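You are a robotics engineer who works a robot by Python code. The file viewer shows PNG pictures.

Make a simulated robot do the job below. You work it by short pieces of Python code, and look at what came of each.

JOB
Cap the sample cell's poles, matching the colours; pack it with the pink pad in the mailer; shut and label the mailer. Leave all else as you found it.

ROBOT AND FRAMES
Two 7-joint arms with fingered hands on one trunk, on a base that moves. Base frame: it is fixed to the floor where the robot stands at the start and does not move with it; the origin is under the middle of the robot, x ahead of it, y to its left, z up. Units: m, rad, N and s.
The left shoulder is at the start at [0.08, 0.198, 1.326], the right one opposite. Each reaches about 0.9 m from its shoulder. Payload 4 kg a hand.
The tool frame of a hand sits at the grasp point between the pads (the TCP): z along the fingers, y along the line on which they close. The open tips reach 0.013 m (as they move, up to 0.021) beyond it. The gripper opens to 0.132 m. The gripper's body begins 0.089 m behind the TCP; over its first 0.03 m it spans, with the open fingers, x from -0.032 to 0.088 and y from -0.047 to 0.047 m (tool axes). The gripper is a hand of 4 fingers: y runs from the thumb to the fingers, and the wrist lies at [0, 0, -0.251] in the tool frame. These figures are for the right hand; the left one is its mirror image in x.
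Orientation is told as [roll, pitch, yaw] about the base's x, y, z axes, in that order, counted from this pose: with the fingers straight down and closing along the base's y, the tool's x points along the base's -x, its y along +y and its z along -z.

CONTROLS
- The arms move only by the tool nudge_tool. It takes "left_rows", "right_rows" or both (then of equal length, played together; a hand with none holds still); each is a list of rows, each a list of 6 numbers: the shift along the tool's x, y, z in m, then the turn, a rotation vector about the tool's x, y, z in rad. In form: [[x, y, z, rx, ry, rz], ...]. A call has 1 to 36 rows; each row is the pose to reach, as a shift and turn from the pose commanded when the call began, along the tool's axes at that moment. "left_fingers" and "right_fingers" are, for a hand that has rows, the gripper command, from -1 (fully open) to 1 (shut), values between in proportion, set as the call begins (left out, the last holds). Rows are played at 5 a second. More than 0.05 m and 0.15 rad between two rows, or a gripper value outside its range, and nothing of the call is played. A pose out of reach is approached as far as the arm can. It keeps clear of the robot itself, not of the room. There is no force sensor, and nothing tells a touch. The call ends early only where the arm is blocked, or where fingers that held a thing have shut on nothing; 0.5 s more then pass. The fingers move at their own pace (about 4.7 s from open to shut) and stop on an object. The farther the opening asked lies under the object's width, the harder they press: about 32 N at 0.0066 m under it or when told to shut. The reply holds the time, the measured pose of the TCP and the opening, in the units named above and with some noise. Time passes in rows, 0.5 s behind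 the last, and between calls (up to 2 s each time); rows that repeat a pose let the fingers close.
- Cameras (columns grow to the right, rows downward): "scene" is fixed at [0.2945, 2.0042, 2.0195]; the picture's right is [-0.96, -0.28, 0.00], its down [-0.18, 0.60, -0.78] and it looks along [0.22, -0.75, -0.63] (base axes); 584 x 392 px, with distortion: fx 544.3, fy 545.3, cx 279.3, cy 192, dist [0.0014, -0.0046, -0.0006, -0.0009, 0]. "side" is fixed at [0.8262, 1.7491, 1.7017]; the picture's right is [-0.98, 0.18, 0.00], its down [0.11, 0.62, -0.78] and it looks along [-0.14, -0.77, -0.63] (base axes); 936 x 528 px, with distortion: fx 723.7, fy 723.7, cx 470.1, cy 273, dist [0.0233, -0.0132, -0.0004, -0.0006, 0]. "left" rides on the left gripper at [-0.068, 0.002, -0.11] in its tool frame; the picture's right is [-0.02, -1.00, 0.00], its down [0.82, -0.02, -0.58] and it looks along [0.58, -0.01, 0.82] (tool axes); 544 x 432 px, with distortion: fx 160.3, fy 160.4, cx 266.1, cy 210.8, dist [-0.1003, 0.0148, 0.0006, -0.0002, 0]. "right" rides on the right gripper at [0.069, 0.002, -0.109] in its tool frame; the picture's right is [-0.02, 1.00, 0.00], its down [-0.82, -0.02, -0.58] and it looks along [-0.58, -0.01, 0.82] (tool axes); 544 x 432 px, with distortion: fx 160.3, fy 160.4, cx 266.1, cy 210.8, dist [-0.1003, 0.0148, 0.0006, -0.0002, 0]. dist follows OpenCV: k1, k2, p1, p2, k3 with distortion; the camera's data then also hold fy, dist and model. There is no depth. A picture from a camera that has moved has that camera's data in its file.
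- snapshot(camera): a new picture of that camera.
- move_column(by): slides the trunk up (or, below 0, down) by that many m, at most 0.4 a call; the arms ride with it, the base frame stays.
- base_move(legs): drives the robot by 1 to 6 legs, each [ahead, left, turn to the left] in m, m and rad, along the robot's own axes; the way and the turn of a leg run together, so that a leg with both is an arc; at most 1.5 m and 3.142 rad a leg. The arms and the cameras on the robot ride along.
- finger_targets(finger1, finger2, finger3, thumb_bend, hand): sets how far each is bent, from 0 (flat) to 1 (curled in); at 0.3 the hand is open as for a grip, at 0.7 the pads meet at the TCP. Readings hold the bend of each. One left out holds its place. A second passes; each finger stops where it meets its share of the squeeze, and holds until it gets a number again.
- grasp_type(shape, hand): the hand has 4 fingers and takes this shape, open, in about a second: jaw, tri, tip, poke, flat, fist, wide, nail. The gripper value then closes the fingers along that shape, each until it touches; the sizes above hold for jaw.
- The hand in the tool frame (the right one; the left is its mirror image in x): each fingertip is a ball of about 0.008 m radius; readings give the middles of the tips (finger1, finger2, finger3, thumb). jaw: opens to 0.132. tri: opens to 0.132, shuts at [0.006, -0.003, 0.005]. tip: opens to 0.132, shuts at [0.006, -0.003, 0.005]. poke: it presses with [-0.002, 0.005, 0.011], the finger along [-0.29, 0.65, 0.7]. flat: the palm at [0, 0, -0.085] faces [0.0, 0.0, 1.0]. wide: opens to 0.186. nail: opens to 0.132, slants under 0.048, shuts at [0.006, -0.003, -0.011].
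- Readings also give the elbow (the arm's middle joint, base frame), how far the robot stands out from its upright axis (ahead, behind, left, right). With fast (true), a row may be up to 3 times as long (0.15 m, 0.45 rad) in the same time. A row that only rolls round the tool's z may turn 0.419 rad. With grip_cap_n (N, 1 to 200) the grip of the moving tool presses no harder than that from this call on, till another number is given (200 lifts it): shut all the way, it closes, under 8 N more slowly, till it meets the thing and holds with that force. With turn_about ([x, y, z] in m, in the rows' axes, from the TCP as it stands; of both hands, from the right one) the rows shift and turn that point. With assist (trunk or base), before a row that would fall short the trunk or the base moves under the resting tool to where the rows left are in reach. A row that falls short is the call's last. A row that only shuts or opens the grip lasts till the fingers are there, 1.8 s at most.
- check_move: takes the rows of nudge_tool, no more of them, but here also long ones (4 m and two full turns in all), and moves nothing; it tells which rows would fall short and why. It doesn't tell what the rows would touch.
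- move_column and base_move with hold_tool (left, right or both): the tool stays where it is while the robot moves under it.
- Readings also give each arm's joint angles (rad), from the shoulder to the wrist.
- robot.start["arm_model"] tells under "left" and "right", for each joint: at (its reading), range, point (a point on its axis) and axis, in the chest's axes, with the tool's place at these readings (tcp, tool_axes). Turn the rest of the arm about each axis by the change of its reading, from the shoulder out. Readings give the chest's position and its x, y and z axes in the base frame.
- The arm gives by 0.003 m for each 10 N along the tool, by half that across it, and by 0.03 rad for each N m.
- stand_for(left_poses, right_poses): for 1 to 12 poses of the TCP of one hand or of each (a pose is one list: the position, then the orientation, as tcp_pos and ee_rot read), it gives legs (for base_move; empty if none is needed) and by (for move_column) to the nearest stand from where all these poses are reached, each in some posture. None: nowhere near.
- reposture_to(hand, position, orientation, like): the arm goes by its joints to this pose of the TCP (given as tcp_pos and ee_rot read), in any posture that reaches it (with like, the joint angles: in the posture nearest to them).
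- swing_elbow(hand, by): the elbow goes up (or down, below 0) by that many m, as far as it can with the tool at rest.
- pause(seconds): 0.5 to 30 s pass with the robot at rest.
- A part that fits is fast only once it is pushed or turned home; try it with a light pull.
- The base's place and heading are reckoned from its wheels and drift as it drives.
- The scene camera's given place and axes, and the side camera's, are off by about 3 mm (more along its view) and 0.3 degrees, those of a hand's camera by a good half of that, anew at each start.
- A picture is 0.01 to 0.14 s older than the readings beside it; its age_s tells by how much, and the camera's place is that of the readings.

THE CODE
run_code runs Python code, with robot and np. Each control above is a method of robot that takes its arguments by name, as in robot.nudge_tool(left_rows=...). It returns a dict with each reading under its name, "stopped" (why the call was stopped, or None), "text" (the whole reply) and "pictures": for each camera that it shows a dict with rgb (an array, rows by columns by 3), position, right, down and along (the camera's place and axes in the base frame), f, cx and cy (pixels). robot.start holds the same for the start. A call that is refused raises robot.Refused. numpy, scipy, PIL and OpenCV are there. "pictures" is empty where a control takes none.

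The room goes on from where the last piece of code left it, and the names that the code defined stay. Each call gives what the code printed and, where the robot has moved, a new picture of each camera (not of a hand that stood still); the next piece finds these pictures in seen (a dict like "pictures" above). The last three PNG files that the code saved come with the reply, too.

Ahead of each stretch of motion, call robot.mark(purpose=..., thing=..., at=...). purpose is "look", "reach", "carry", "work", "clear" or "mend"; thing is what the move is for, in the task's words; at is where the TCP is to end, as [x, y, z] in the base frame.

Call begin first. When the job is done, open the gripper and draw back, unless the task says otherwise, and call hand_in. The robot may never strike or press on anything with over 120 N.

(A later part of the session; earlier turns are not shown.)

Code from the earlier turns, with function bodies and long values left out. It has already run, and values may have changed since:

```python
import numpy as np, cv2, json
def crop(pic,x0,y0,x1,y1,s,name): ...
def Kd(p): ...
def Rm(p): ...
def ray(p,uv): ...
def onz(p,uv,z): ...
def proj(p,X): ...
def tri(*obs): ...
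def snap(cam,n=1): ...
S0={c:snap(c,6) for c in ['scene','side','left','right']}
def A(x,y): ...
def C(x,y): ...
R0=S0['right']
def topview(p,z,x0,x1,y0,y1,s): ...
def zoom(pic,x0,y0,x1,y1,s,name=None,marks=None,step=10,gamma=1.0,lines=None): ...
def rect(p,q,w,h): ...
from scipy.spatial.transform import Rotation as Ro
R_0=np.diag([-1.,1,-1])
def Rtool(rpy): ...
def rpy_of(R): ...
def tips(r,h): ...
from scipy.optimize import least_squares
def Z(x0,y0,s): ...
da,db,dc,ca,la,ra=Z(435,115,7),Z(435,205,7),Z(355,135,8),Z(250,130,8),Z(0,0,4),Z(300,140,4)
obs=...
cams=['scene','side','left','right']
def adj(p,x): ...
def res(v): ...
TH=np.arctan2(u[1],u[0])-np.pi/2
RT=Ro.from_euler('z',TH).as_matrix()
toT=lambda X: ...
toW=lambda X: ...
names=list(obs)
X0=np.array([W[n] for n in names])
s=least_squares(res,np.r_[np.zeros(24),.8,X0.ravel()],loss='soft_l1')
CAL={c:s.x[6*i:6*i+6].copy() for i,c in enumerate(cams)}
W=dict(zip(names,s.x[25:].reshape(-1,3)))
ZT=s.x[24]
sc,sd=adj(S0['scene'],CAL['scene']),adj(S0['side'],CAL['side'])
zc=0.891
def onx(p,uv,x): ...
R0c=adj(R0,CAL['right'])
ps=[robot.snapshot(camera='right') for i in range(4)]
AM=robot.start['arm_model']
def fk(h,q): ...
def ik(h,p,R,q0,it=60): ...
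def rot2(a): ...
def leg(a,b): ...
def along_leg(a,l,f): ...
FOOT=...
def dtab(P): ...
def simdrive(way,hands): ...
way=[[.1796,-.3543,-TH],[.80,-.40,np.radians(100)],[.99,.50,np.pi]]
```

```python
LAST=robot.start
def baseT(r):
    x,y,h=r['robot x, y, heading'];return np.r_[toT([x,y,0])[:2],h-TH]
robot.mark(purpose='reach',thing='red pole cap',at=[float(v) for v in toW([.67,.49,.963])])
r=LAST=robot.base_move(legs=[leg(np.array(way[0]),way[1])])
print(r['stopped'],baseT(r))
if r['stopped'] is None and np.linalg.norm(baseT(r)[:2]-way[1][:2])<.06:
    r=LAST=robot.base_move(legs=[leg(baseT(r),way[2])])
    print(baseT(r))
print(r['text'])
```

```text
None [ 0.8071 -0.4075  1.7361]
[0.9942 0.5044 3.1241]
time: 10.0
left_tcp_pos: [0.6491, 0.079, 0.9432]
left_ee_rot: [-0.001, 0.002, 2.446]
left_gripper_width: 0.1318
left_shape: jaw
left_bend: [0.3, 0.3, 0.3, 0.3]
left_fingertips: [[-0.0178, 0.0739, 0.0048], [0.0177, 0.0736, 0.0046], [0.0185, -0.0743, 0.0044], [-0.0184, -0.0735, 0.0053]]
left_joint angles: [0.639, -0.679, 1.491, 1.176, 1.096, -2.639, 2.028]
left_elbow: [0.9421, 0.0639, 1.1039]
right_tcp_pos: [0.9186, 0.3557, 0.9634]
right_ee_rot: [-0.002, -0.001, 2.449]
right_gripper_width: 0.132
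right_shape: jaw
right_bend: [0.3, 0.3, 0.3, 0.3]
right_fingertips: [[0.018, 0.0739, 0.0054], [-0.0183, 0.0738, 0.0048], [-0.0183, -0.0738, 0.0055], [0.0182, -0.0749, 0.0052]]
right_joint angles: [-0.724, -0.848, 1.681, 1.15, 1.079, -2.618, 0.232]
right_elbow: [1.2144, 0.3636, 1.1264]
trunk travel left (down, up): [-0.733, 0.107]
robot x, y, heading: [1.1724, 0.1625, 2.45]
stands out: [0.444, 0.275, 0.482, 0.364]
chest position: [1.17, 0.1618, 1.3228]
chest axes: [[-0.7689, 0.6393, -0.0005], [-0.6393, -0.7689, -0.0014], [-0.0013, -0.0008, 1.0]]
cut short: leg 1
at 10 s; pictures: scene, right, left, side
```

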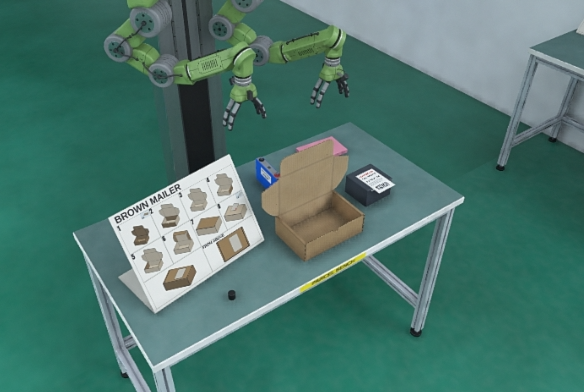

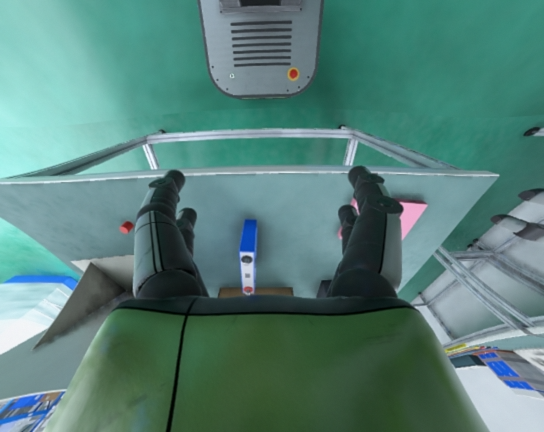

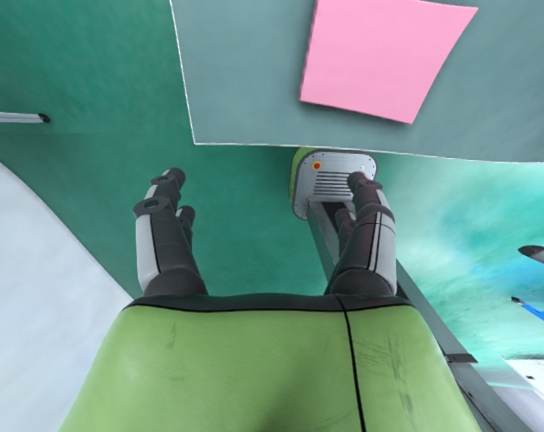

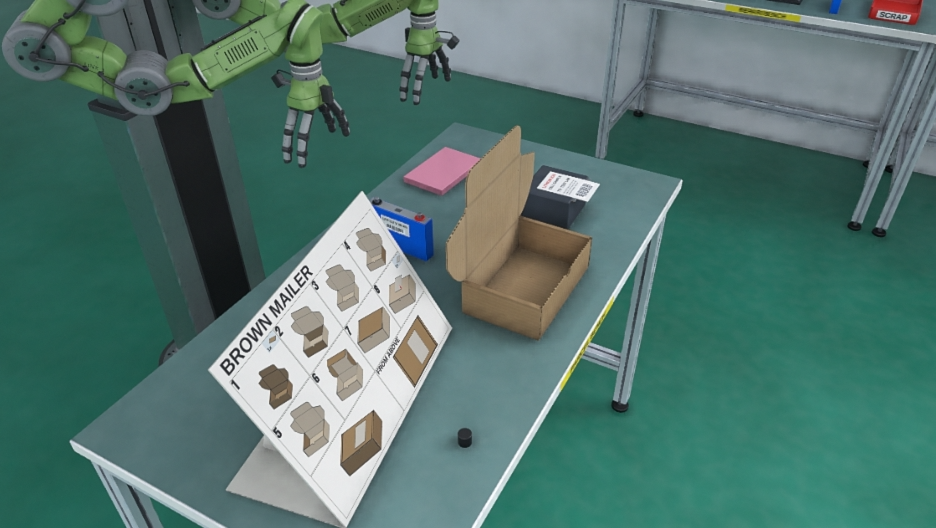

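```python
def cam(c,n=1): return adj(snap(c,n),CAL[c]) if c in('scene','side') else adj(snap(c,n),HC[c])
HC={'left':np.zeros(6),'right':np.zeros(6)}
R1=cam('right',3);L1=cam('left',3);sd1=cam('side',3);sc1=cam('scene',3)
zoom(R1,105,195,285,310,7,'a.png',marks=proj(R1,[W['blackring'],W['redring'],W['vent']]))
zoom(L1,170,0,500,170,4,'b.png',marks=proj(L1,[W['tab_BR'],W['pad_BR'],W['pad_BL']]),step=20)
T1=np.vstack([tips(LAST,'left'),tips(LAST,'right')])
zoom(sd1,270,50,470,180,6,'c.png',marks=proj(sd1,T1))
```

```text
at 10 s; pictures: a.png, b.png, c.png
```

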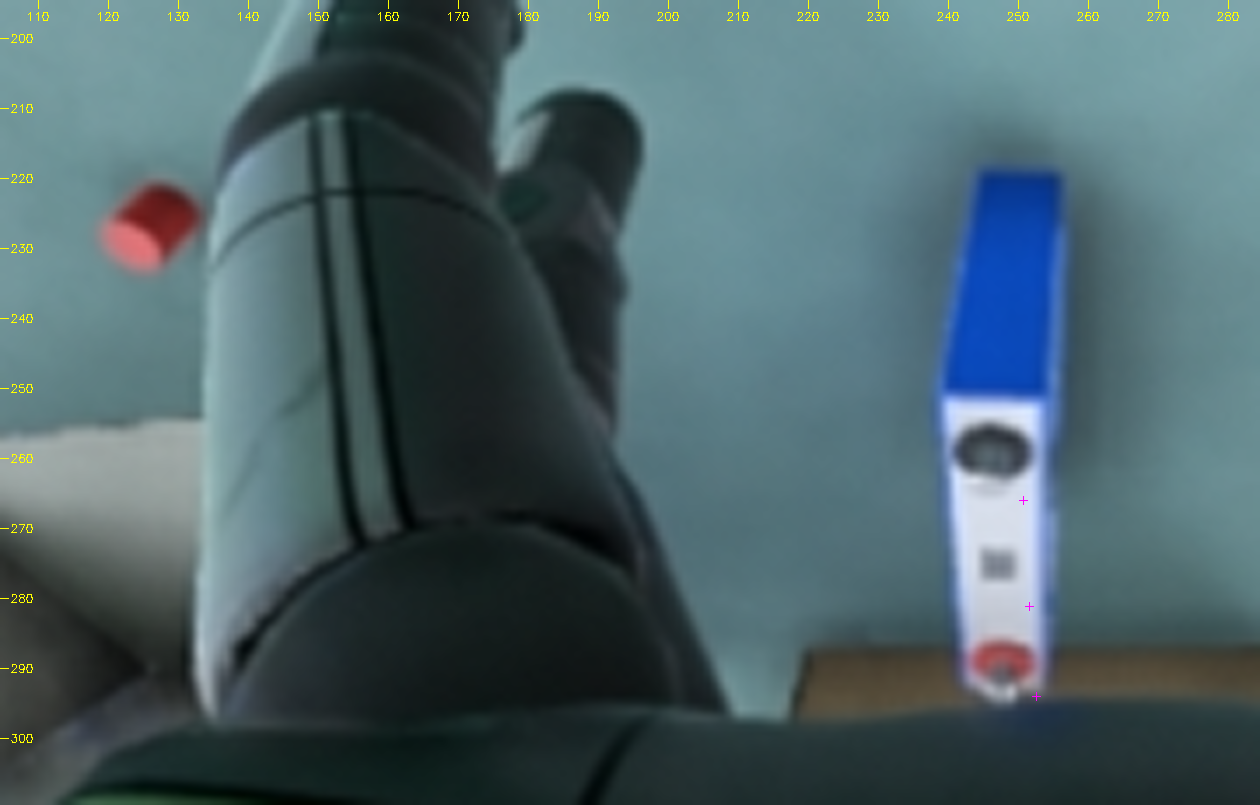

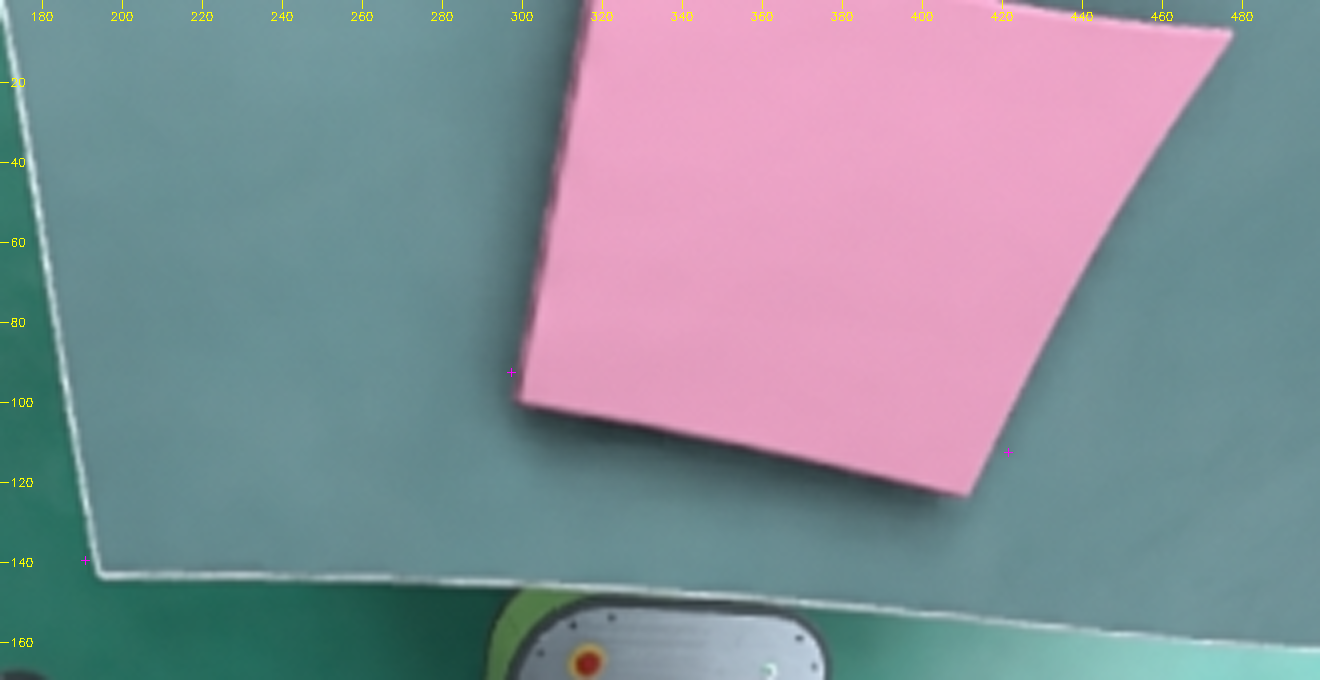

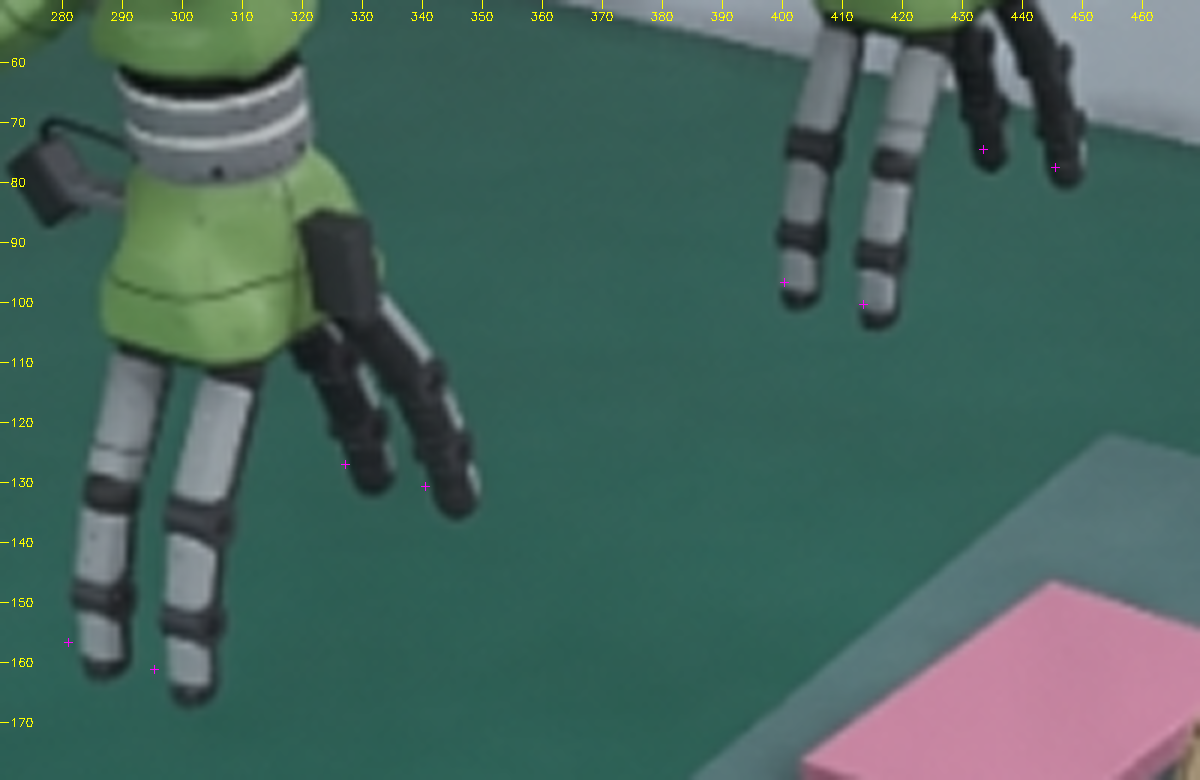

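```python
from scipy.spatial.transform import Slerp
from scipy.interpolate import PchipInterpolator
DR=np.zeros(3) # drift: true T = Rz(DR[2])*(odomT-piv)+piv+DR[:2]
PIV=np.array([.3,.55,0])
def Rz(a): return Ro.from_euler('z',a).as_matrix()
def Rx(a): return Ro.from_euler('x',a).as_matrix()
def Ry(a): return Ro.from_euler('y',a).as_matrix()
def o2T(X,D=None):
    D=DR if D is None else D;return (toT(X)-PIV)@Rz(D[2]).T+PIV+[D[0],D[1],0]
def T2o(X): return toW((np.array(X)-PIV-[DR[0],DR[1],0])@Rz(DR[2])+PIV)
def Ro2T(D=None): return Rz((DR if D is None else D)[2])@RT.T
def camT(p,c,D=None,hc=None):
    if c in('scene','side'):
        q=adj(p,CAL[c]);q['position']=toT(q['position']);M=RT.T
    else:
        q=adj(p,HC[c] if hc is None else hc);q['position']=o2T(q['position'],D);M=Ro2T(D)
    for k in('right','down','along'): q[k]=M@q[k]
    q['raw']=p;q['name']=c;return q
def cam(c,n=1): return camT(snap(c,n),c)
def pose(h,r=None):
    r=r or LAST;return o2T(r[h+'_tcp_pos']),Ro2T()@Rtool(r[h+'_ee_rot'])
def tipsT(h,r=None): return o2T(tips(r or LAST,h))
WT={k:toT(v) for k,v in W.items()}
za,zb,zc_=Z(105,195,7),Z(170,0,4),Z(270,50,6)
R1r,L1r=snap('right',2),snap('left',2);SD=camT(S0['side'],'side');SC=camT(S0['scene'],'scene')
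def fitdrift(hobs,tobs):
    def f(D):
        r=[]
        for p,c,X,uv in hobs: r+=list((proj(camT(p,c,D),X)[0]-uv)/1.5)
        for p,X,uv in tobs: r+=list((proj(p,o2T(X,D))[0]-uv)/.6)
        return np.array(r)
    s=least_squares(f,DR,loss='soft_l1');print('drift',s.x,np.round(s.fun,1));return s.x
DR=fitdrift([(R1r,'right',WT['blackring'],za(992,450)),(R1r,'right',WT['redring'],za(1002,661)),(R1r,'right',WT['vent'],za(998,564)),(L1r,'left',WT['tab_BR'],zb(99,577)),(L1r,'left',WT['pad_BR'],zb(520,403))],
 [(SD,T1[7],zc_(102,657)),(SD,T1[6],zc_(191,684)),(SD,T1[4],zc_(371,474)),(SD,T1[5],zc_(456,497)),(SD,T1[2],zc_(799,290)),(SD,T1[3],zc_(877,310)),(SD,T1[1],zc_(989,153)),(SD,T1[0],zc_(1064,171))])
R1=camT(R1r,'right');L1=camT(L1r,'left')
RC=onz(R1,za(131,246),.8205);print('red cap',RC)
print('pad',[onz(L1,zb(*u),.8145) for u in[(520,403),(968,497),(1234,31)]])
print('card foot',onz(R1,za(200,417),.803),onz(R1,(71,261),.803))
def Rdown(yaw): return Rz(yaw)@R_0
CMD={}
def sync():
    for h in('left','right'): CMD[h]=pose(h)
sync()
def ang(A,B): return np.linalg.norm(Ro.from_matrix(A.T@B).as_rotvec())
def seglen(a,b,v,w): return max(np.linalg.norm(b[0]-a[0])/v,ang(a[1],b[1])/w,1e-3)
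def sample(Ps,ts,tt,smooth=True):
    Pp=np.array([p for p,R in Ps])
    pp=PchipInterpolator(ts,Pp)(tt) if smooth and len(Ps)>2 else np.stack([np.interp(tt,ts,Pp[:,i]) for i in range(3)],1)
    RR=Slerp(ts,Ro.from_matrix([R for p,R in Ps]))(np.clip(tt,0,ts[-1])).as_matrix()
    return list(zip(pp,RR))
def plan(v=.04,w=.13,smooth=True,hold=0,**hands):
    Ps={h:[CMD[h]]+[(np.array(p,float),R) for p,R in L] for h,L in hands.items()}
    n=len(next(iter(Ps.values())))
    vs=np.broadcast_to(v,n-1);ws=np.broadcast_to(w,n-1)
    ts=np.r_[0,np.cumsum([max(seglen(P[i],P[i+1],vs[i],ws[i]) for P in Ps.values()) for i in range(n-1)])]
    N=int(np.ceil(ts[-1]-1e-6))
    while True:
        tt=np.linspace(0,ts[-1],N+1);out={h:sample(P,ts,tt,smooth) for h,P in Ps.items()}
        if all(seglen(a,b,.049,.148)<=1 for S in out.values() for a,b in zip(S[:-1],S[1:])): break
        N+=1
    return {h:S[1:]+[S[-1]]*hold for h,S in out.items()}
def rows_of(h,S):
    p0,R0_=CMD[h];return [[float(x) for x in np.r_[R0_.T@(p-p0),Ro.from_matrix(R0_.T@R).as_rotvec()]] for p,R in S]
def check(pl):
    k=int(np.ceil(len(next(iter(pl.values())))/36))
    r=robot.check_move(**{h+'_rows':rows_of(h,S[::-1][::k][::-1]) for h,S in pl.items()});print('check',len(next(iter(pl.values()))),r['text']);return r
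def play(pl,fingers={},quiet=False,**kw):
    global LAST
    n=len(next(iter(pl.values())))
    for i in range(0,n,36):
        a={h+'_rows':rows_of(h,S[i:i+36]) for h,S in pl.items()}
        if i==0: a.update({h+'_fingers':float(f) for h,f in fingers.items()})
        r=LAST=robot.nudge_tool(**a,**kw)
        for h,S in pl.items(): CMD[h]=S[i:i+36][-1]
        extra=[l for l in r['text'].split('\n') if not l.startswith(('time','left_','right_','trunk','robot x','stands','chest'))]
        bad=any(np.linalg.norm(pose(h)[0]-CMD[h][0])>.012 for h in pl)
        if r['stopped'] or extra: print('!!',r['stopped'],extra)
        if r['stopped'] or bad:
            print('OFF COURSE');show(pl);raise RuntimeError('stopped')
    if not quiet: show(pl)
    return r
def show(hs=('left','right')):
    for h in hs:
        p,R=pose(h);print(h,'t',LAST['time'],'p',p,'err mm',np.round((p-CMD[h][0])*1e3,1),'rot err',np.round(Ro.from_matrix(R@CMD[h][1].T).as_rotvec(),3),'w',LAST[h+'_gripper_width'],'q',LAST[h+'_joint angles'],'elbow',o2T(LAST[h+'_elbow']))
def mark(purpose,thing,p): robot.mark(purpose=purpose,thing=thing,at=[float(x) for x in T2o(p)])
show()
check(plan(right=[([.55,.78,.93],Rdown(np.pi)),([RC[0],RC[1],.87],Rdown(np.pi)),([RC[0],RC[1],.815],Rdown(np.pi)),([.47,.7,.95],Rdown(np.pi)),([.387,.541,.915],Rdown(np.pi))]))
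```

```text
drift [-0.0168 -0.0076  0.0242] [ 1.4  1.   1.2  0.9  1.2  1.1 -2.1 -1.3 -1.2 -0.9  0.8  0.1  0.7 -0.3  0.5  0.3 -0.3 -0.2  0.1 -0.8  0.7 -0.5  0.4 -0.2  0.  -0.4]
red cap [0.5031 0.8328 0.8205]
pad [array([0.5584, 0.1543, 0.8145]), array([0.5725, 0.3202, 0.8145]), array([0.466 , 0.3288, 0.8145])]
card foot [0.3954 0.8797 0.803 ] [0.3492 1.1436 0.803 ]
left t 10.0 p [0.6312 0.1133 0.9432] err mm [0. 0. 0.] rot err [0. 0. 0.] w 0.1318 q [0.639, -0.679, 1.491, 1.176, 1.096, -2.639, 2.028] elbow [0.8653 0.2901 1.1039]
right t 10.0 p [0.6597 0.4985 0.9634] err mm [0. 0. 0.] rot err [0. 0. 0.] w 0.132 q [-0.724, -0.848, 1.681, 1.15, 1.079, -2.618, 0.232] elbow [0.8812 0.6947 1.1264]
check 24 every row is in reach
right fingertips at the last pose, as now bent (base frame): [[0.705, 0.496, 0.91], [0.678, 0.519, 0.91], [0.773, 0.632, 0.91], [0.8, 0.609, 0.91]]
at 10 s; pictures: scene, side
```

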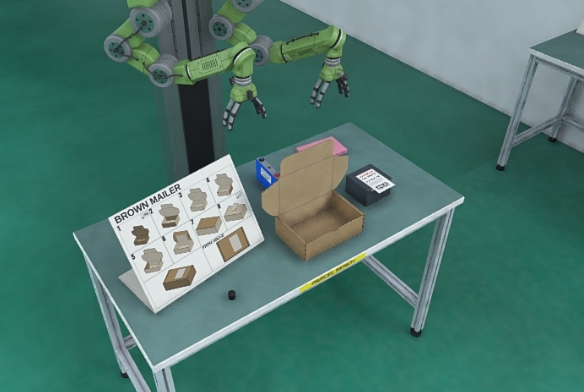

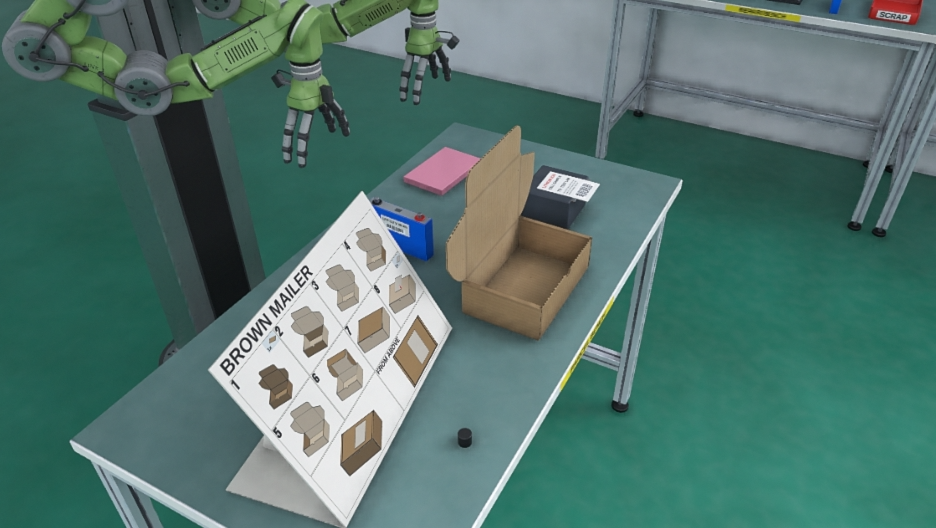

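```python
gv=lambda w,full=.132:1-2*w/full
mark('reach','red pole cap',[RC[0],RC[1],.818])
LAST=robot.grasp_type(shape='tri',hand='right');print(LAST['right_fingertips'],LAST['right_bend'],LAST['right_gripper_width'])
RD=Rdown(np.pi)
off=RD@np.array([.006,-.003,0])
play(plan(right=[([.53,.79,.92],RD),(np.array([RC[0],RC[1],.862])-off,RD)]),fingers={'right':gv(.040)})
print(LAST['right_fingertips'],LAST['right_bend'])
```

```text
[[0.018, 0.0739, 0.0054], [-0.0183, 0.0738, 0.0048], [-0.0183, -0.0738, 0.0055], [0.0182, -0.0749, 0.0052]] [0.3, 0.3, 0.3, 0.3] 0.132
!! None ["right joints allow a turn about the tool's z of: [4.189, -2.269]"]
right t 13.6 p [0.4984 0.8308 0.8593] err mm [ 1.3  1.  -2.7] rot err [-0.006 -0.008 -0.004] w 0.0389 q [0.302, -0.22, 1.052, 1.0, 0.862, -2.327, -1.005] elbow [0.7904 0.7414 1.0687]
[[0.0178, 0.0283, 0.0058], [-0.019, 0.0278, 0.0045], [-0.0176, -0.0282, 0.0052], [0.0181, -0.0279, 0.005]] [0.58, 0.58, 0.58, 0.58]
at 14 s; pictures: scene, right, side
```

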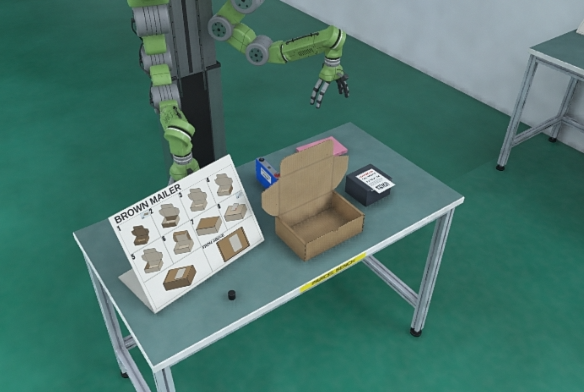

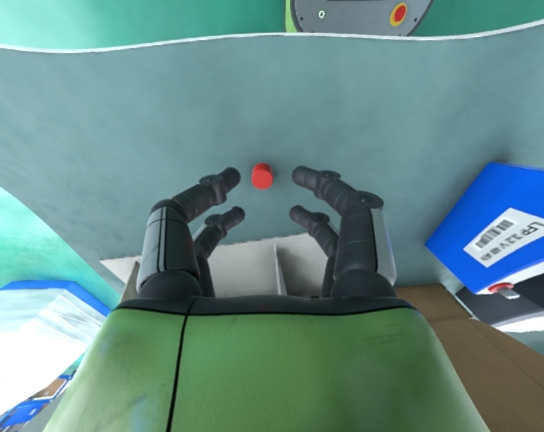

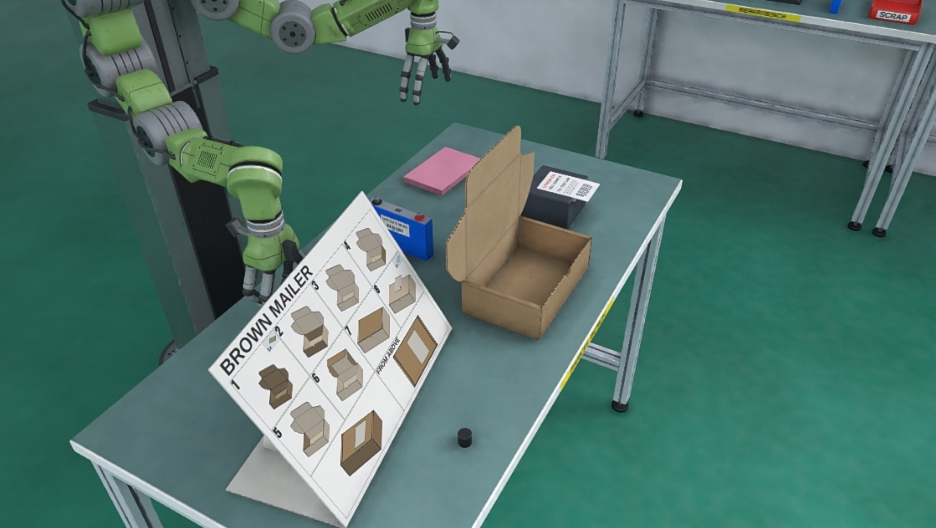

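```python
from scipy.spatial import ConvexHull
from scipy.ndimage import map_coordinates
def circ(c,r,R=np.eye(3),n=48):
    a=np.linspace(0,2*np.pi,n+1);return np.array(c)+np.stack([r*np.cos(a),r*np.sin(a),0*a],1)@R.T
def hull(p,X):
    u=proj(p,X);h=u[ConvexHull(u).vertices];return np.vstack([h,h[:1]])
def cylh(p,c,r,h,R=np.eye(3)): return hull(p,np.vstack([circ(c,r,R),circ(np.array(c)+R[:,2]*h,r,R)]))
def sdist(H,E):
    a=H[:-1];d=H[1:]-a;n=np.stack([d[:,1],-d[:,0]],1);n/=np.linalg.norm(n,axis=1)[:,None]+1e-12
    return ((E[:,None,:]-a[None])*n[None]).sum(2).max(1)
def edges(score,c,thr,rmax=30,n=60):
    E=[]
    for a in np.linspace(0,2*np.pi,n,endpoint=False):
        t=np.arange(0,rmax,.1);x=c[0]+t*np.cos(a);y=c[1]+t*np.sin(a);v=map_coordinates(score,[y,x],order=1)
        k=np.argmax(v<thr)
        if k>0:E.append((x[k]-.05*np.cos(a),y[k]-.05*np.sin(a)))
    return np.array(E)
def red(p): f=p['rgb'].astype(float);return f[...,0]-f[...,1]
R2=cam('right',3)
print(red(R2)[168:190:3,262],red(R2)[160,262])
E2=edges(red(R2),(262,177),50)
s=least_squares(lambda v:sdist(cylh(R2,[v[0],v[1],ZT],v[2],v[3]),E2),[RC[0],RC[1],.0105,.021],loss='soft_l1',f_scale=.3,x_scale=.001);print(s.x,np.std(s.fun))
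E1=edges(red(R1),(126,227),45)
s2=least_squares(lambda v:np.r_[sdist(cylh(R2,v[:3],v[3],v[4]),E2),sdist(cylh(R1,v[:3],v[3],v[4]),E1)],[RC[0],RC[1],ZT,.0105,.021],loss='soft_l1',f_scale=.3,x_scale=.001);print(s2.x,np.std(s2.fun))
def ball(p,c,r=.008):
    v=np.array(c)-p['position'];v/=np.linalg.norm(v);a=np.cross(v,[.3,.5,.8]);a/=np.linalg.norm(a);return proj(p,circ(c,r,np.stack([a,np.cross(v,a),v],1)))
zoom(R2,195,145,345,245,8,'a.png',lines=[cylh(R2,[*s.x[:2],ZT],*s.x[2:])]+[ball(R2,t) for t in tipsT('right')])
zoom(R2,470,260,544,320,12,'b.png',marks=proj(R2,[WT['redring']]))
```

```text
[104. 125. 126. 128. 127. 127. 125.  34.] -26.0
[0.4982 0.8367 0.011  0.0184] 0.4326901002311443
[0.4982 0.8368 0.7992 0.0111 0.0173] 0.5654503179019098
at 14 s; pictures: a.png, b.png
```

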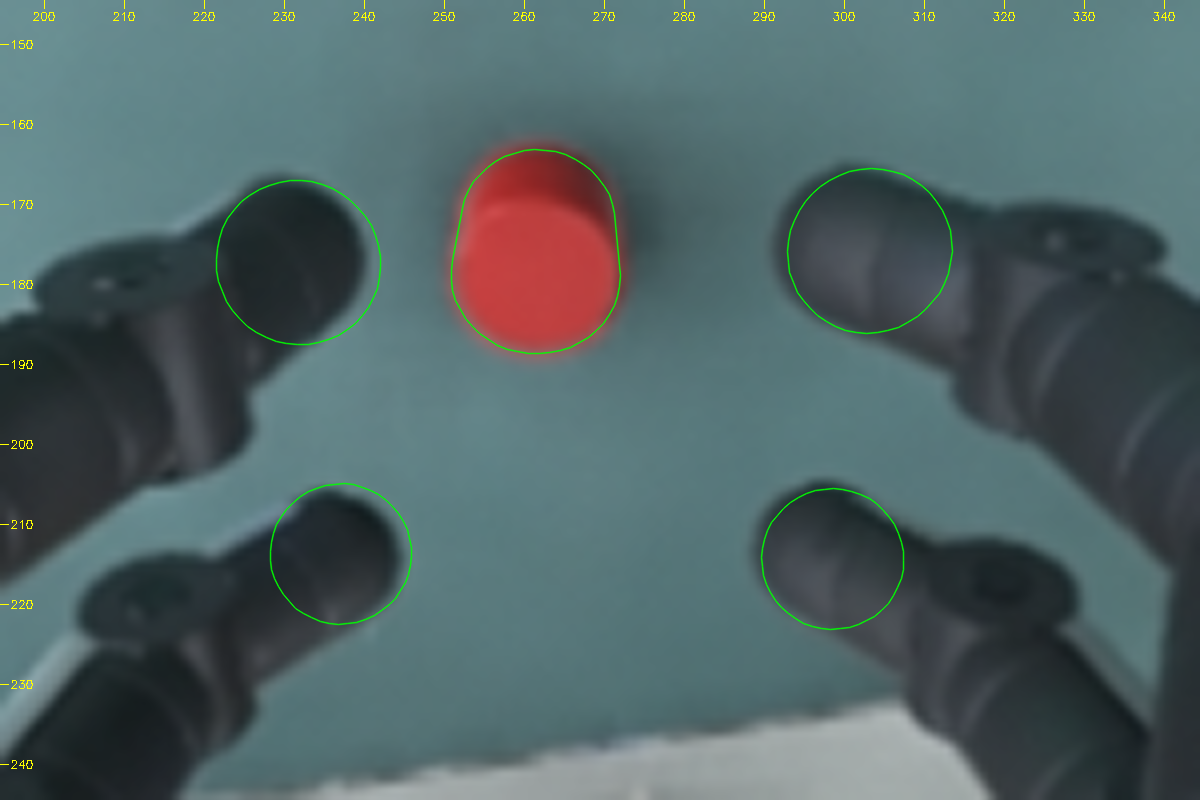

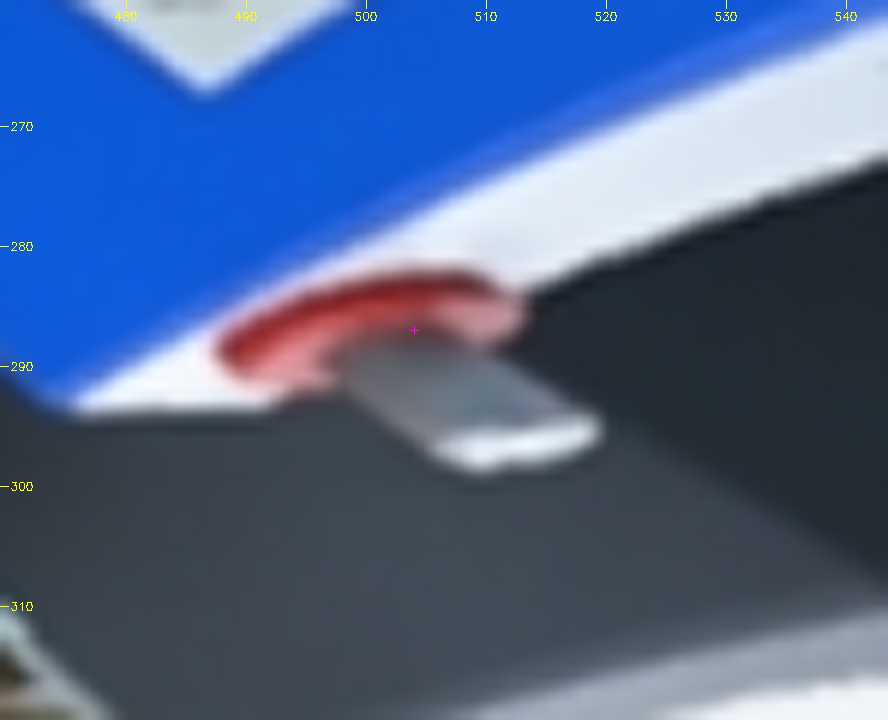

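```python
def mount(r,h):
    p=r['pictures'][h];R=Rtool(r[h+'_ee_rot']);return R.T@(np.array(p['position'])-r[h+'_tcp_pos']),Rm(p)@R
for r_ in (robot.start,LAST):
    print(r_['pictures'].keys())
    for h in('left','right'):
        if h in r_['pictures']: print(h,*mount(r_,h))
print(seen['right']['position'],R2['raw']['position'])
HC['right']=np.array([0,0,0,.0012,.0002,0])
R2=camT(R2['raw'],'right');R1=camT(R1r,'right')
E2=edges(red(R2),(262,177),50)
s=least_squares(lambda v:sdist(cylh(R2,[v[0],v[1],ZT],v[2],.020),E2),[RC[0],RC[1],.0105],loss='soft_l1',f_scale=.3,x_scale=.001);print(s.x,np.std(s.fun))
zz=Z(470,260,12)
print('stud top',tri((R2,zz(516,443)),(R1,za(1003,695)),(SD,dc(517,627))))
print('ring top',tri((R2,zz(378,345)),(R1,za(1002,663)),(SD,dc(518,657))))
for n,u in [('top',(516,443)),('topl',(432,455)),('topr',(601,430)),('ringtop',(378,345)),('ringl',(222,370)),('ringr',(528,315))]:
    o,v=ray(R2,zz(*u));t=(np.array([.3874,.5413])-o[:2])@v[:2]/(v[:2]@v[:2]);print(n,o+t*v)
print(onz(R2,Z(195,145,8)(536,276),ZT+.020))
```

```text
dict_keys(['scene', 'right', 'left', 'side'])
left [-0.0688  0.0026 -0.1118] [[-0.0247 -0.9997 -0.001 ]
 [ 0.8168 -0.0196 -0.5767]
 [ 0.5765 -0.0151  0.817 ]]
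right [ 0.0693  0.0016 -0.1093] [[-0.023   0.9997  0.0012]
 [-0.8159 -0.018  -0.5779]
 [-0.5777 -0.0142  0.8161]]
dict_keys([])
[1.0605 0.6704 0.9721] [1.0605 0.6704 0.9721]
[0.4984 0.8355 0.0108] 0.4502594027195487
stud top (array([0.3865, 0.5428, 0.9018]), [0.0010261683460314733, 0.001427794125063099, 0.0013861948594815826])
ring top (array([0.3871, 0.5433, 0.8926]), [0.0012822416824418562, 0.0024890401851470076, 0.0019144786262625922])
top [0.3852 0.5427 0.9017]
topl [0.381  0.5454 0.9013]
topr [0.3894 0.5401 0.9021]
ringtop [0.3853 0.5426 0.8929]
ringl [0.3766 0.5486 0.8912]
ringr [0.3935 0.5377 0.8937]
[0.4989 0.8354 0.8192]
at 14 s; pictures: none, as the robot has not moved
```

```python
MOUNT={h:mount(robot.start,h) for h in('left','right')}
def posecam(p):
    t,M=MOUNT[p['name']];q=p['raw'];R=Rm(q).T@M;return o2T(np.array(q['position'])-R@t),Ro2T()@R
print(posecam(R2)[0],pose('right')[0],Ro.from_matrix(posecam(R2)[1]@RD.T).as_rotvec())
RC=np.array([.4986,.8355,ZT])
PIN={'right':np.array([.018,0,.005]),'left':np.array([-.018,0,.005])}
tgt=RC+[0,0,.012]-RD@PIN['right']
e=pose('right')[0]-CMD['right'][0]
RDc=Ro.from_rotvec([.005,.006,0]).as_matrix()@RD
play(plan(right=[(tgt-e+[0,0,.02],RDc),(tgt-e,RDc)],v=[.015,.008]))
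R3=cam('right',3)
E3=edges(red(R3),proj(R3,RC+[0,0,.015])[0],50)
s=least_squares(lambda v:sdist(cylh(R3,[v[0],v[1],ZT],v[2],.020),E3),[RC[0],RC[1],.0105],loss='soft_l1',f_scale=.3,x_scale=.001);print(s.x,np.std(s.fun))
print(tipsT('right'),posecam(R3)[0])
zoom(R3,195,135,345,235,8,'a.png',lines=[cylh(R3,[*s.x[:2],ZT],s.x[2],.02)]+[ball(R3,t) for t in tipsT('right')])
```

```text
[0.4975 0.832  0.8623] [0.4984 0.8308 0.8593] [-0.0055 -0.0065 -0.0039]
!! None ["right joints allow a turn about the tool's z of: [4.189, -1.92]"]
right t 15.6 p [0.4801 0.8359 0.8189] err mm [0.8 1.4 0. ] rot err [-0.002 -0.002 -0.004] w 0.0391 q [0.297, -0.105, 0.881, 0.953, 0.737, -2.138, -1.121] elbow [0.778  0.7473 1.0556]
[0.5    0.8352 0.0107] 0.45596901055028466
[[0.4978 0.8075 0.8129]
 [0.461  0.8082 0.8144]
 [0.4626 0.8642 0.8139]
 [0.4983 0.8637 0.8139]] [0.4793 0.8368 0.8185]
at 16 s; pictures: scene, right, side, a.png
```

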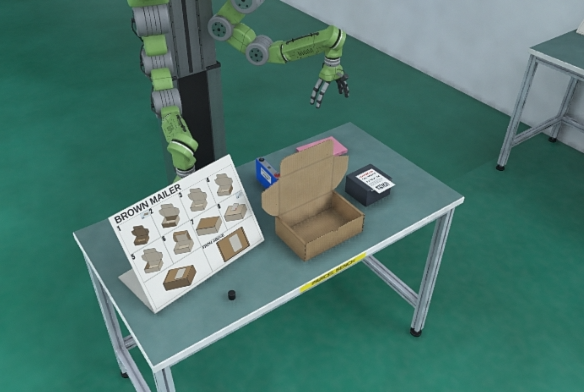

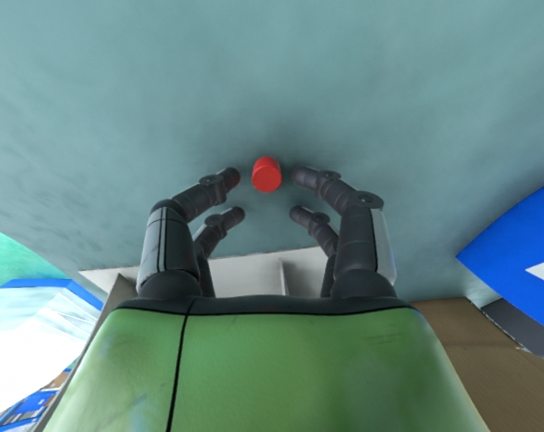

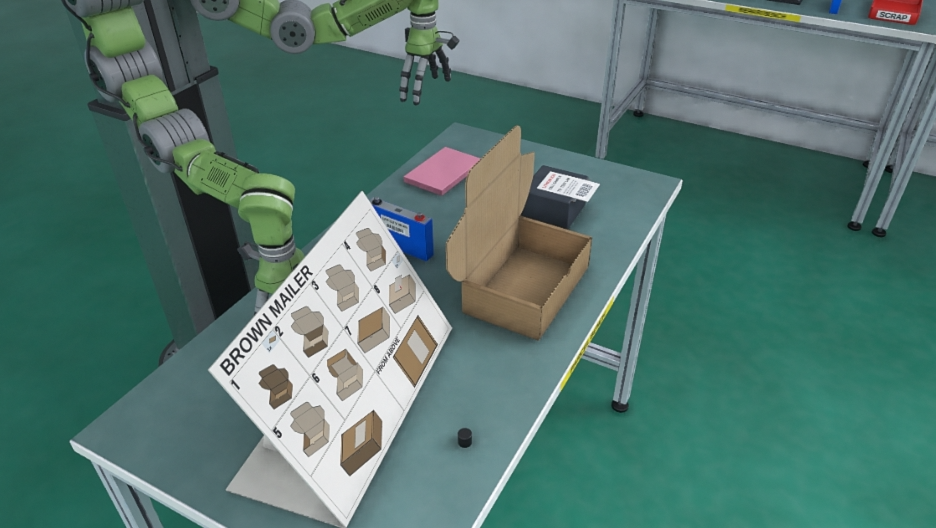

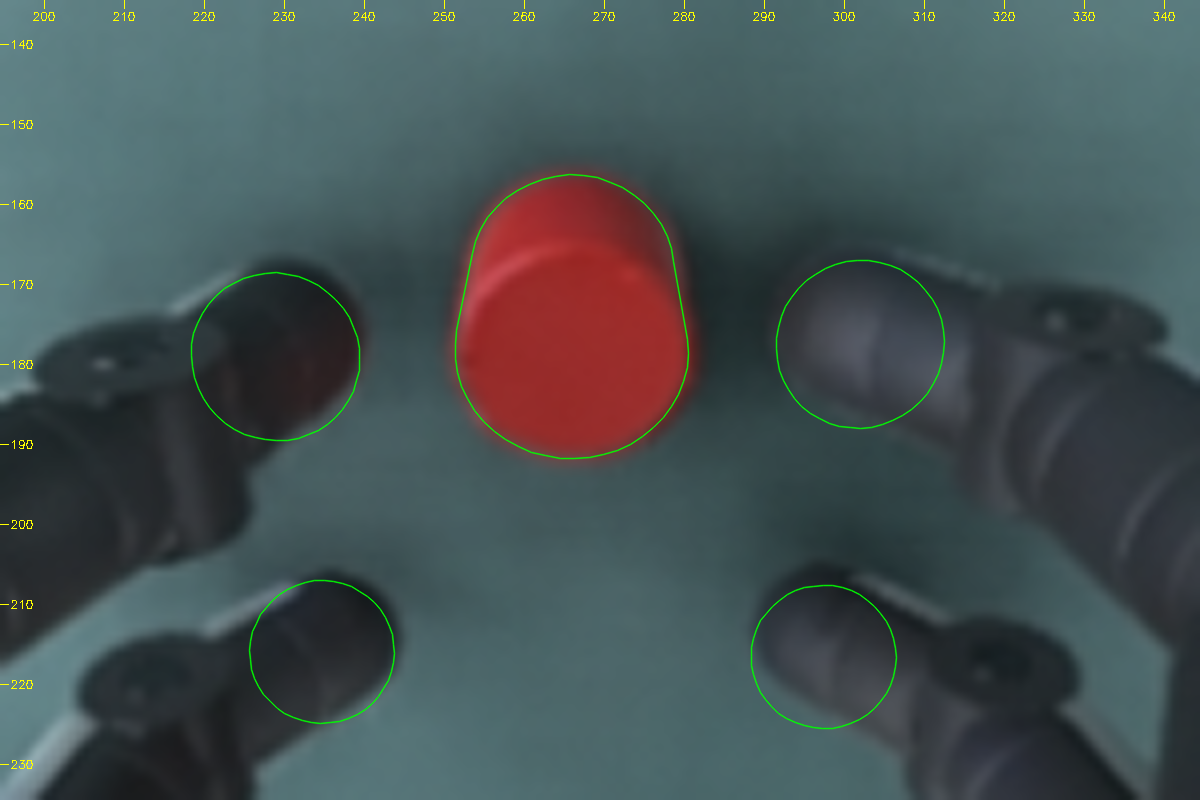

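```python
def toolcam(h,p,x=None):
    t,M=MOUNT[h];q=dict(p);q['position']=t;q['right'],q['down'],q['along']=M
    return adj(q,TC[h] if x is None else x)
TC={'left':np.zeros(6),'right':np.zeros(6)}
tt=np.array([[.018,.0278,.005],[-.018,.0278,.005],[-.018,-.0278,.005],[.018,-.0278,.005]])
uv=np.array([(301.7,175.5),(297.3,214.3),(235.3,214.5),(229.8,177.2)])
s_=least_squares(lambda x:np.r_[((proj(toolcam('right',R3,x),tt)-uv)/.4).ravel(),x[:3]/.003,x[3:]/.0017],np.zeros(6));TC['right']=s_.x;print(s_.x,s_.fun)
Rt=toolcam('right',R3)
s=least_squares(lambda v:sdist(cylh(Rt,[v[0],v[1],.8187-ZT-.02],v[2],.020),E3),[.018,0,.0105],loss='soft_l1',f_scale=.3,x_scale=.001);print(s.x)
d=np.array([s.x[0]-.018,s.x[1],.003])
_play=play
def play(pl,fingers={},quiet=False,tol=.012,**kw):
    global LAST
    n=len(next(iter(pl.values())))
    for i in range(0,n,36):
        a={h+'_rows':rows_of(h,S[i:i+36]) for h,S in pl.items()}
        if i==0: a.update({h+'_fingers':float(f) for h,f in fingers.items()})
        r=LAST=robot.nudge_tool(**a,**kw)
        for h,S in pl.items(): CMD[h]=S[i:i+36][-1]
        extra=[l for l in r['text'].split('\n') if not l.startswith(('time','left_','right_','trunk','robot x','stands','chest')) and 'joints allow' not in l]
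        bad=any(np.linalg.norm(pose(h)[0]-CMD[h][0])>tol for h in pl)
        if r['stopped'] or extra: print('!!',r['stopped'],extra)
        if r['stopped'] or bad:
            print('OFF COURSE');show(pl);raise RuntimeError('stopped')
    if not quiet: show(pl)
    return r
def here(h,d=(0,0,0)): return (CMD[h][0]+np.array(d,float),CMD[h][1])
if np.abs(d).max()<.004:
    play(plan(right=[here('right',RD@d)],hold=4),fingers={'right':1},grip_cap_n=15)
    print(LAST['right_fingertips'],LAST['right_bend'])
R4=cam('right',3);zoom(R4,195,135,345,235,8,'a.png');
```

```text
[ 0.0003 -0.0004  0.0015  0.0002  0.0021  0.0007] [-0.0851  0.9612  0.5874 -1.5456  0.4212  0.4677 -0.7795  0.1995  0.1103 -0.1296  0.5135  0.0908  1.2537  0.4193]
[0.0183 0.0004 0.0108]
right t 17.1 p [0.4809 0.8349 0.8157] err mm [ 1.3  0.8 -0.2] rot err [-0.002 -0.002 -0.004] w 0.0135 q [0.295, -0.108, 0.876, 0.955, 0.731, -2.129, -1.124] elbow [0.776  0.7448 1.0572]
[[0.0182, 0.0191, 0.0052], [-0.0179, 0.0098, 0.0049], [-0.0182, -0.0098, 0.0047], [0.0178, -0.0173, 0.0045]] [0.63, 0.69, 0.69, 0.64]
at 17 s; pictures: scene, right, side, a.png
```

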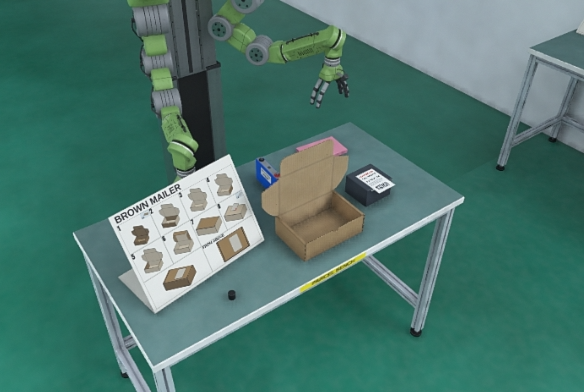

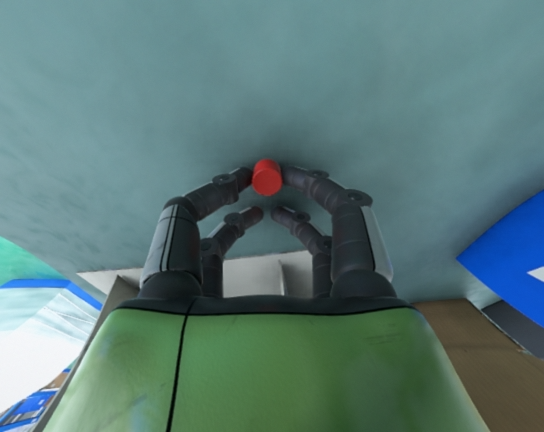

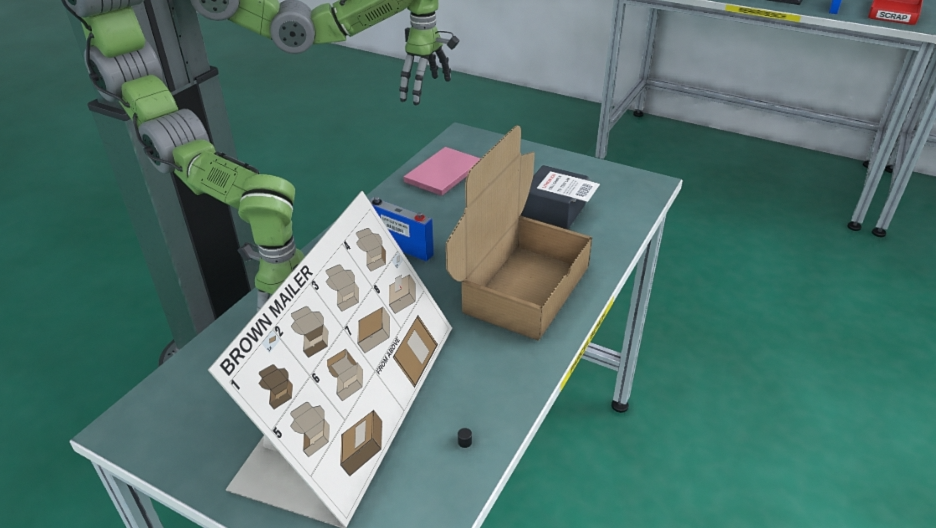

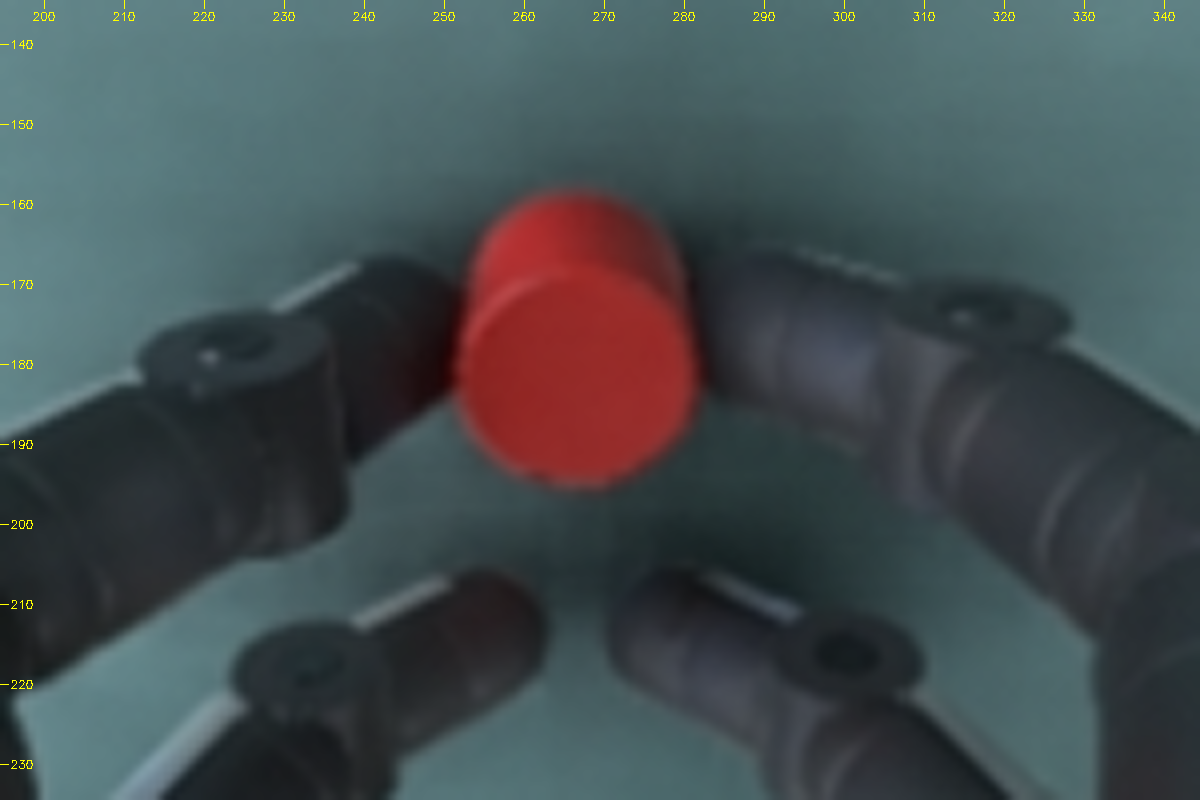

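```python
RP=np.array([.3865,.5428,.902])
mark('carry','red pole cap',[RP[0]-.018,RP[1],.9095])
p0=CMD['right'][0]
play(plan(right=[(p0+[0,0,.03],RDc),([.48,.78,.92],RDc),([.465,.66,.965],RDc),([.40,.57,.965],RDc),([RP[0]-.018-.009,RP[1],RP[2]+.0165+.028],RDc)],v=[.015,.035,.04,.035,.02]))
print(LAST['right_fingertips'])
```

```text
right t 21.0 p [0.3595 0.5458 0.9458] err mm [ 0.   3.  -0.7] rot err [-0.    -0.002 -0.004] w 0.0113 q [-0.297, 0.504, 0.812, 0.469, 0.791, -2.231, -0.473] elbow [0.6568 0.6372 1.17  ]
[[0.0175, 0.017, 0.005], [-0.0178, 0.0049, 0.0042], [-0.0181, -0.0049, 0.0044], [0.0183, -0.0151, 0.0049]]
at 21 s; pictures: scene, right, side
```

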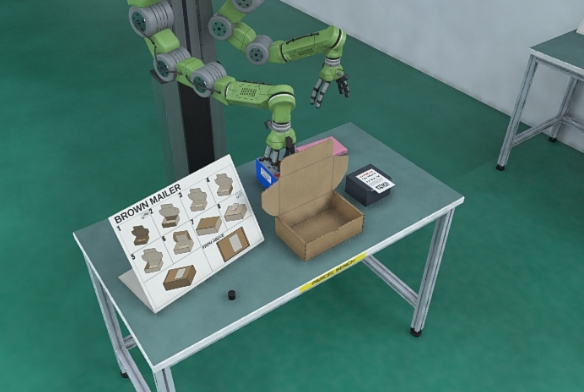

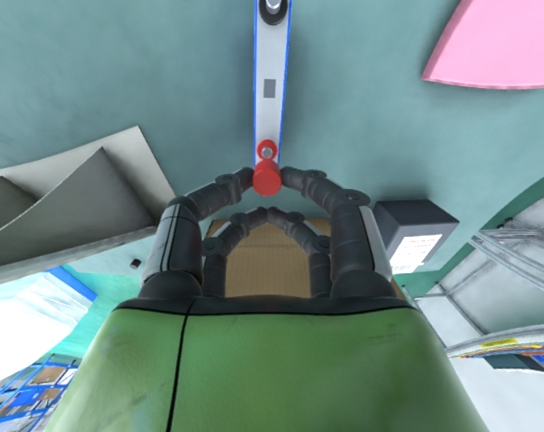

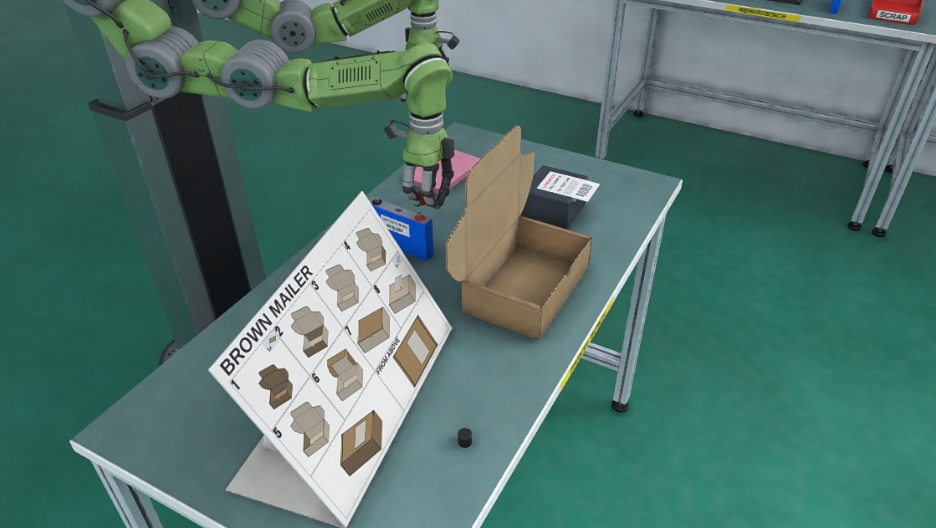

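```python
R5=cam('right',4);sd5=cam('side',4)
print(posecam(R5)[0],CMD['right'][0],Ro.from_matrix(posecam(R5)[1]@RD.T).as_rotvec())
zoom(R5,220,110,320,205,11,'a.png',marks=proj(R5,[RP]))
zoom(sd5,385,175,460,245,12,'b.png');
```

```text
[0.3599 0.5456 0.9468] [0.3595 0.5428 0.9465] [ 0.0037  0.003  -0.0055]
at 21 s; pictures: a.png, b.png
```

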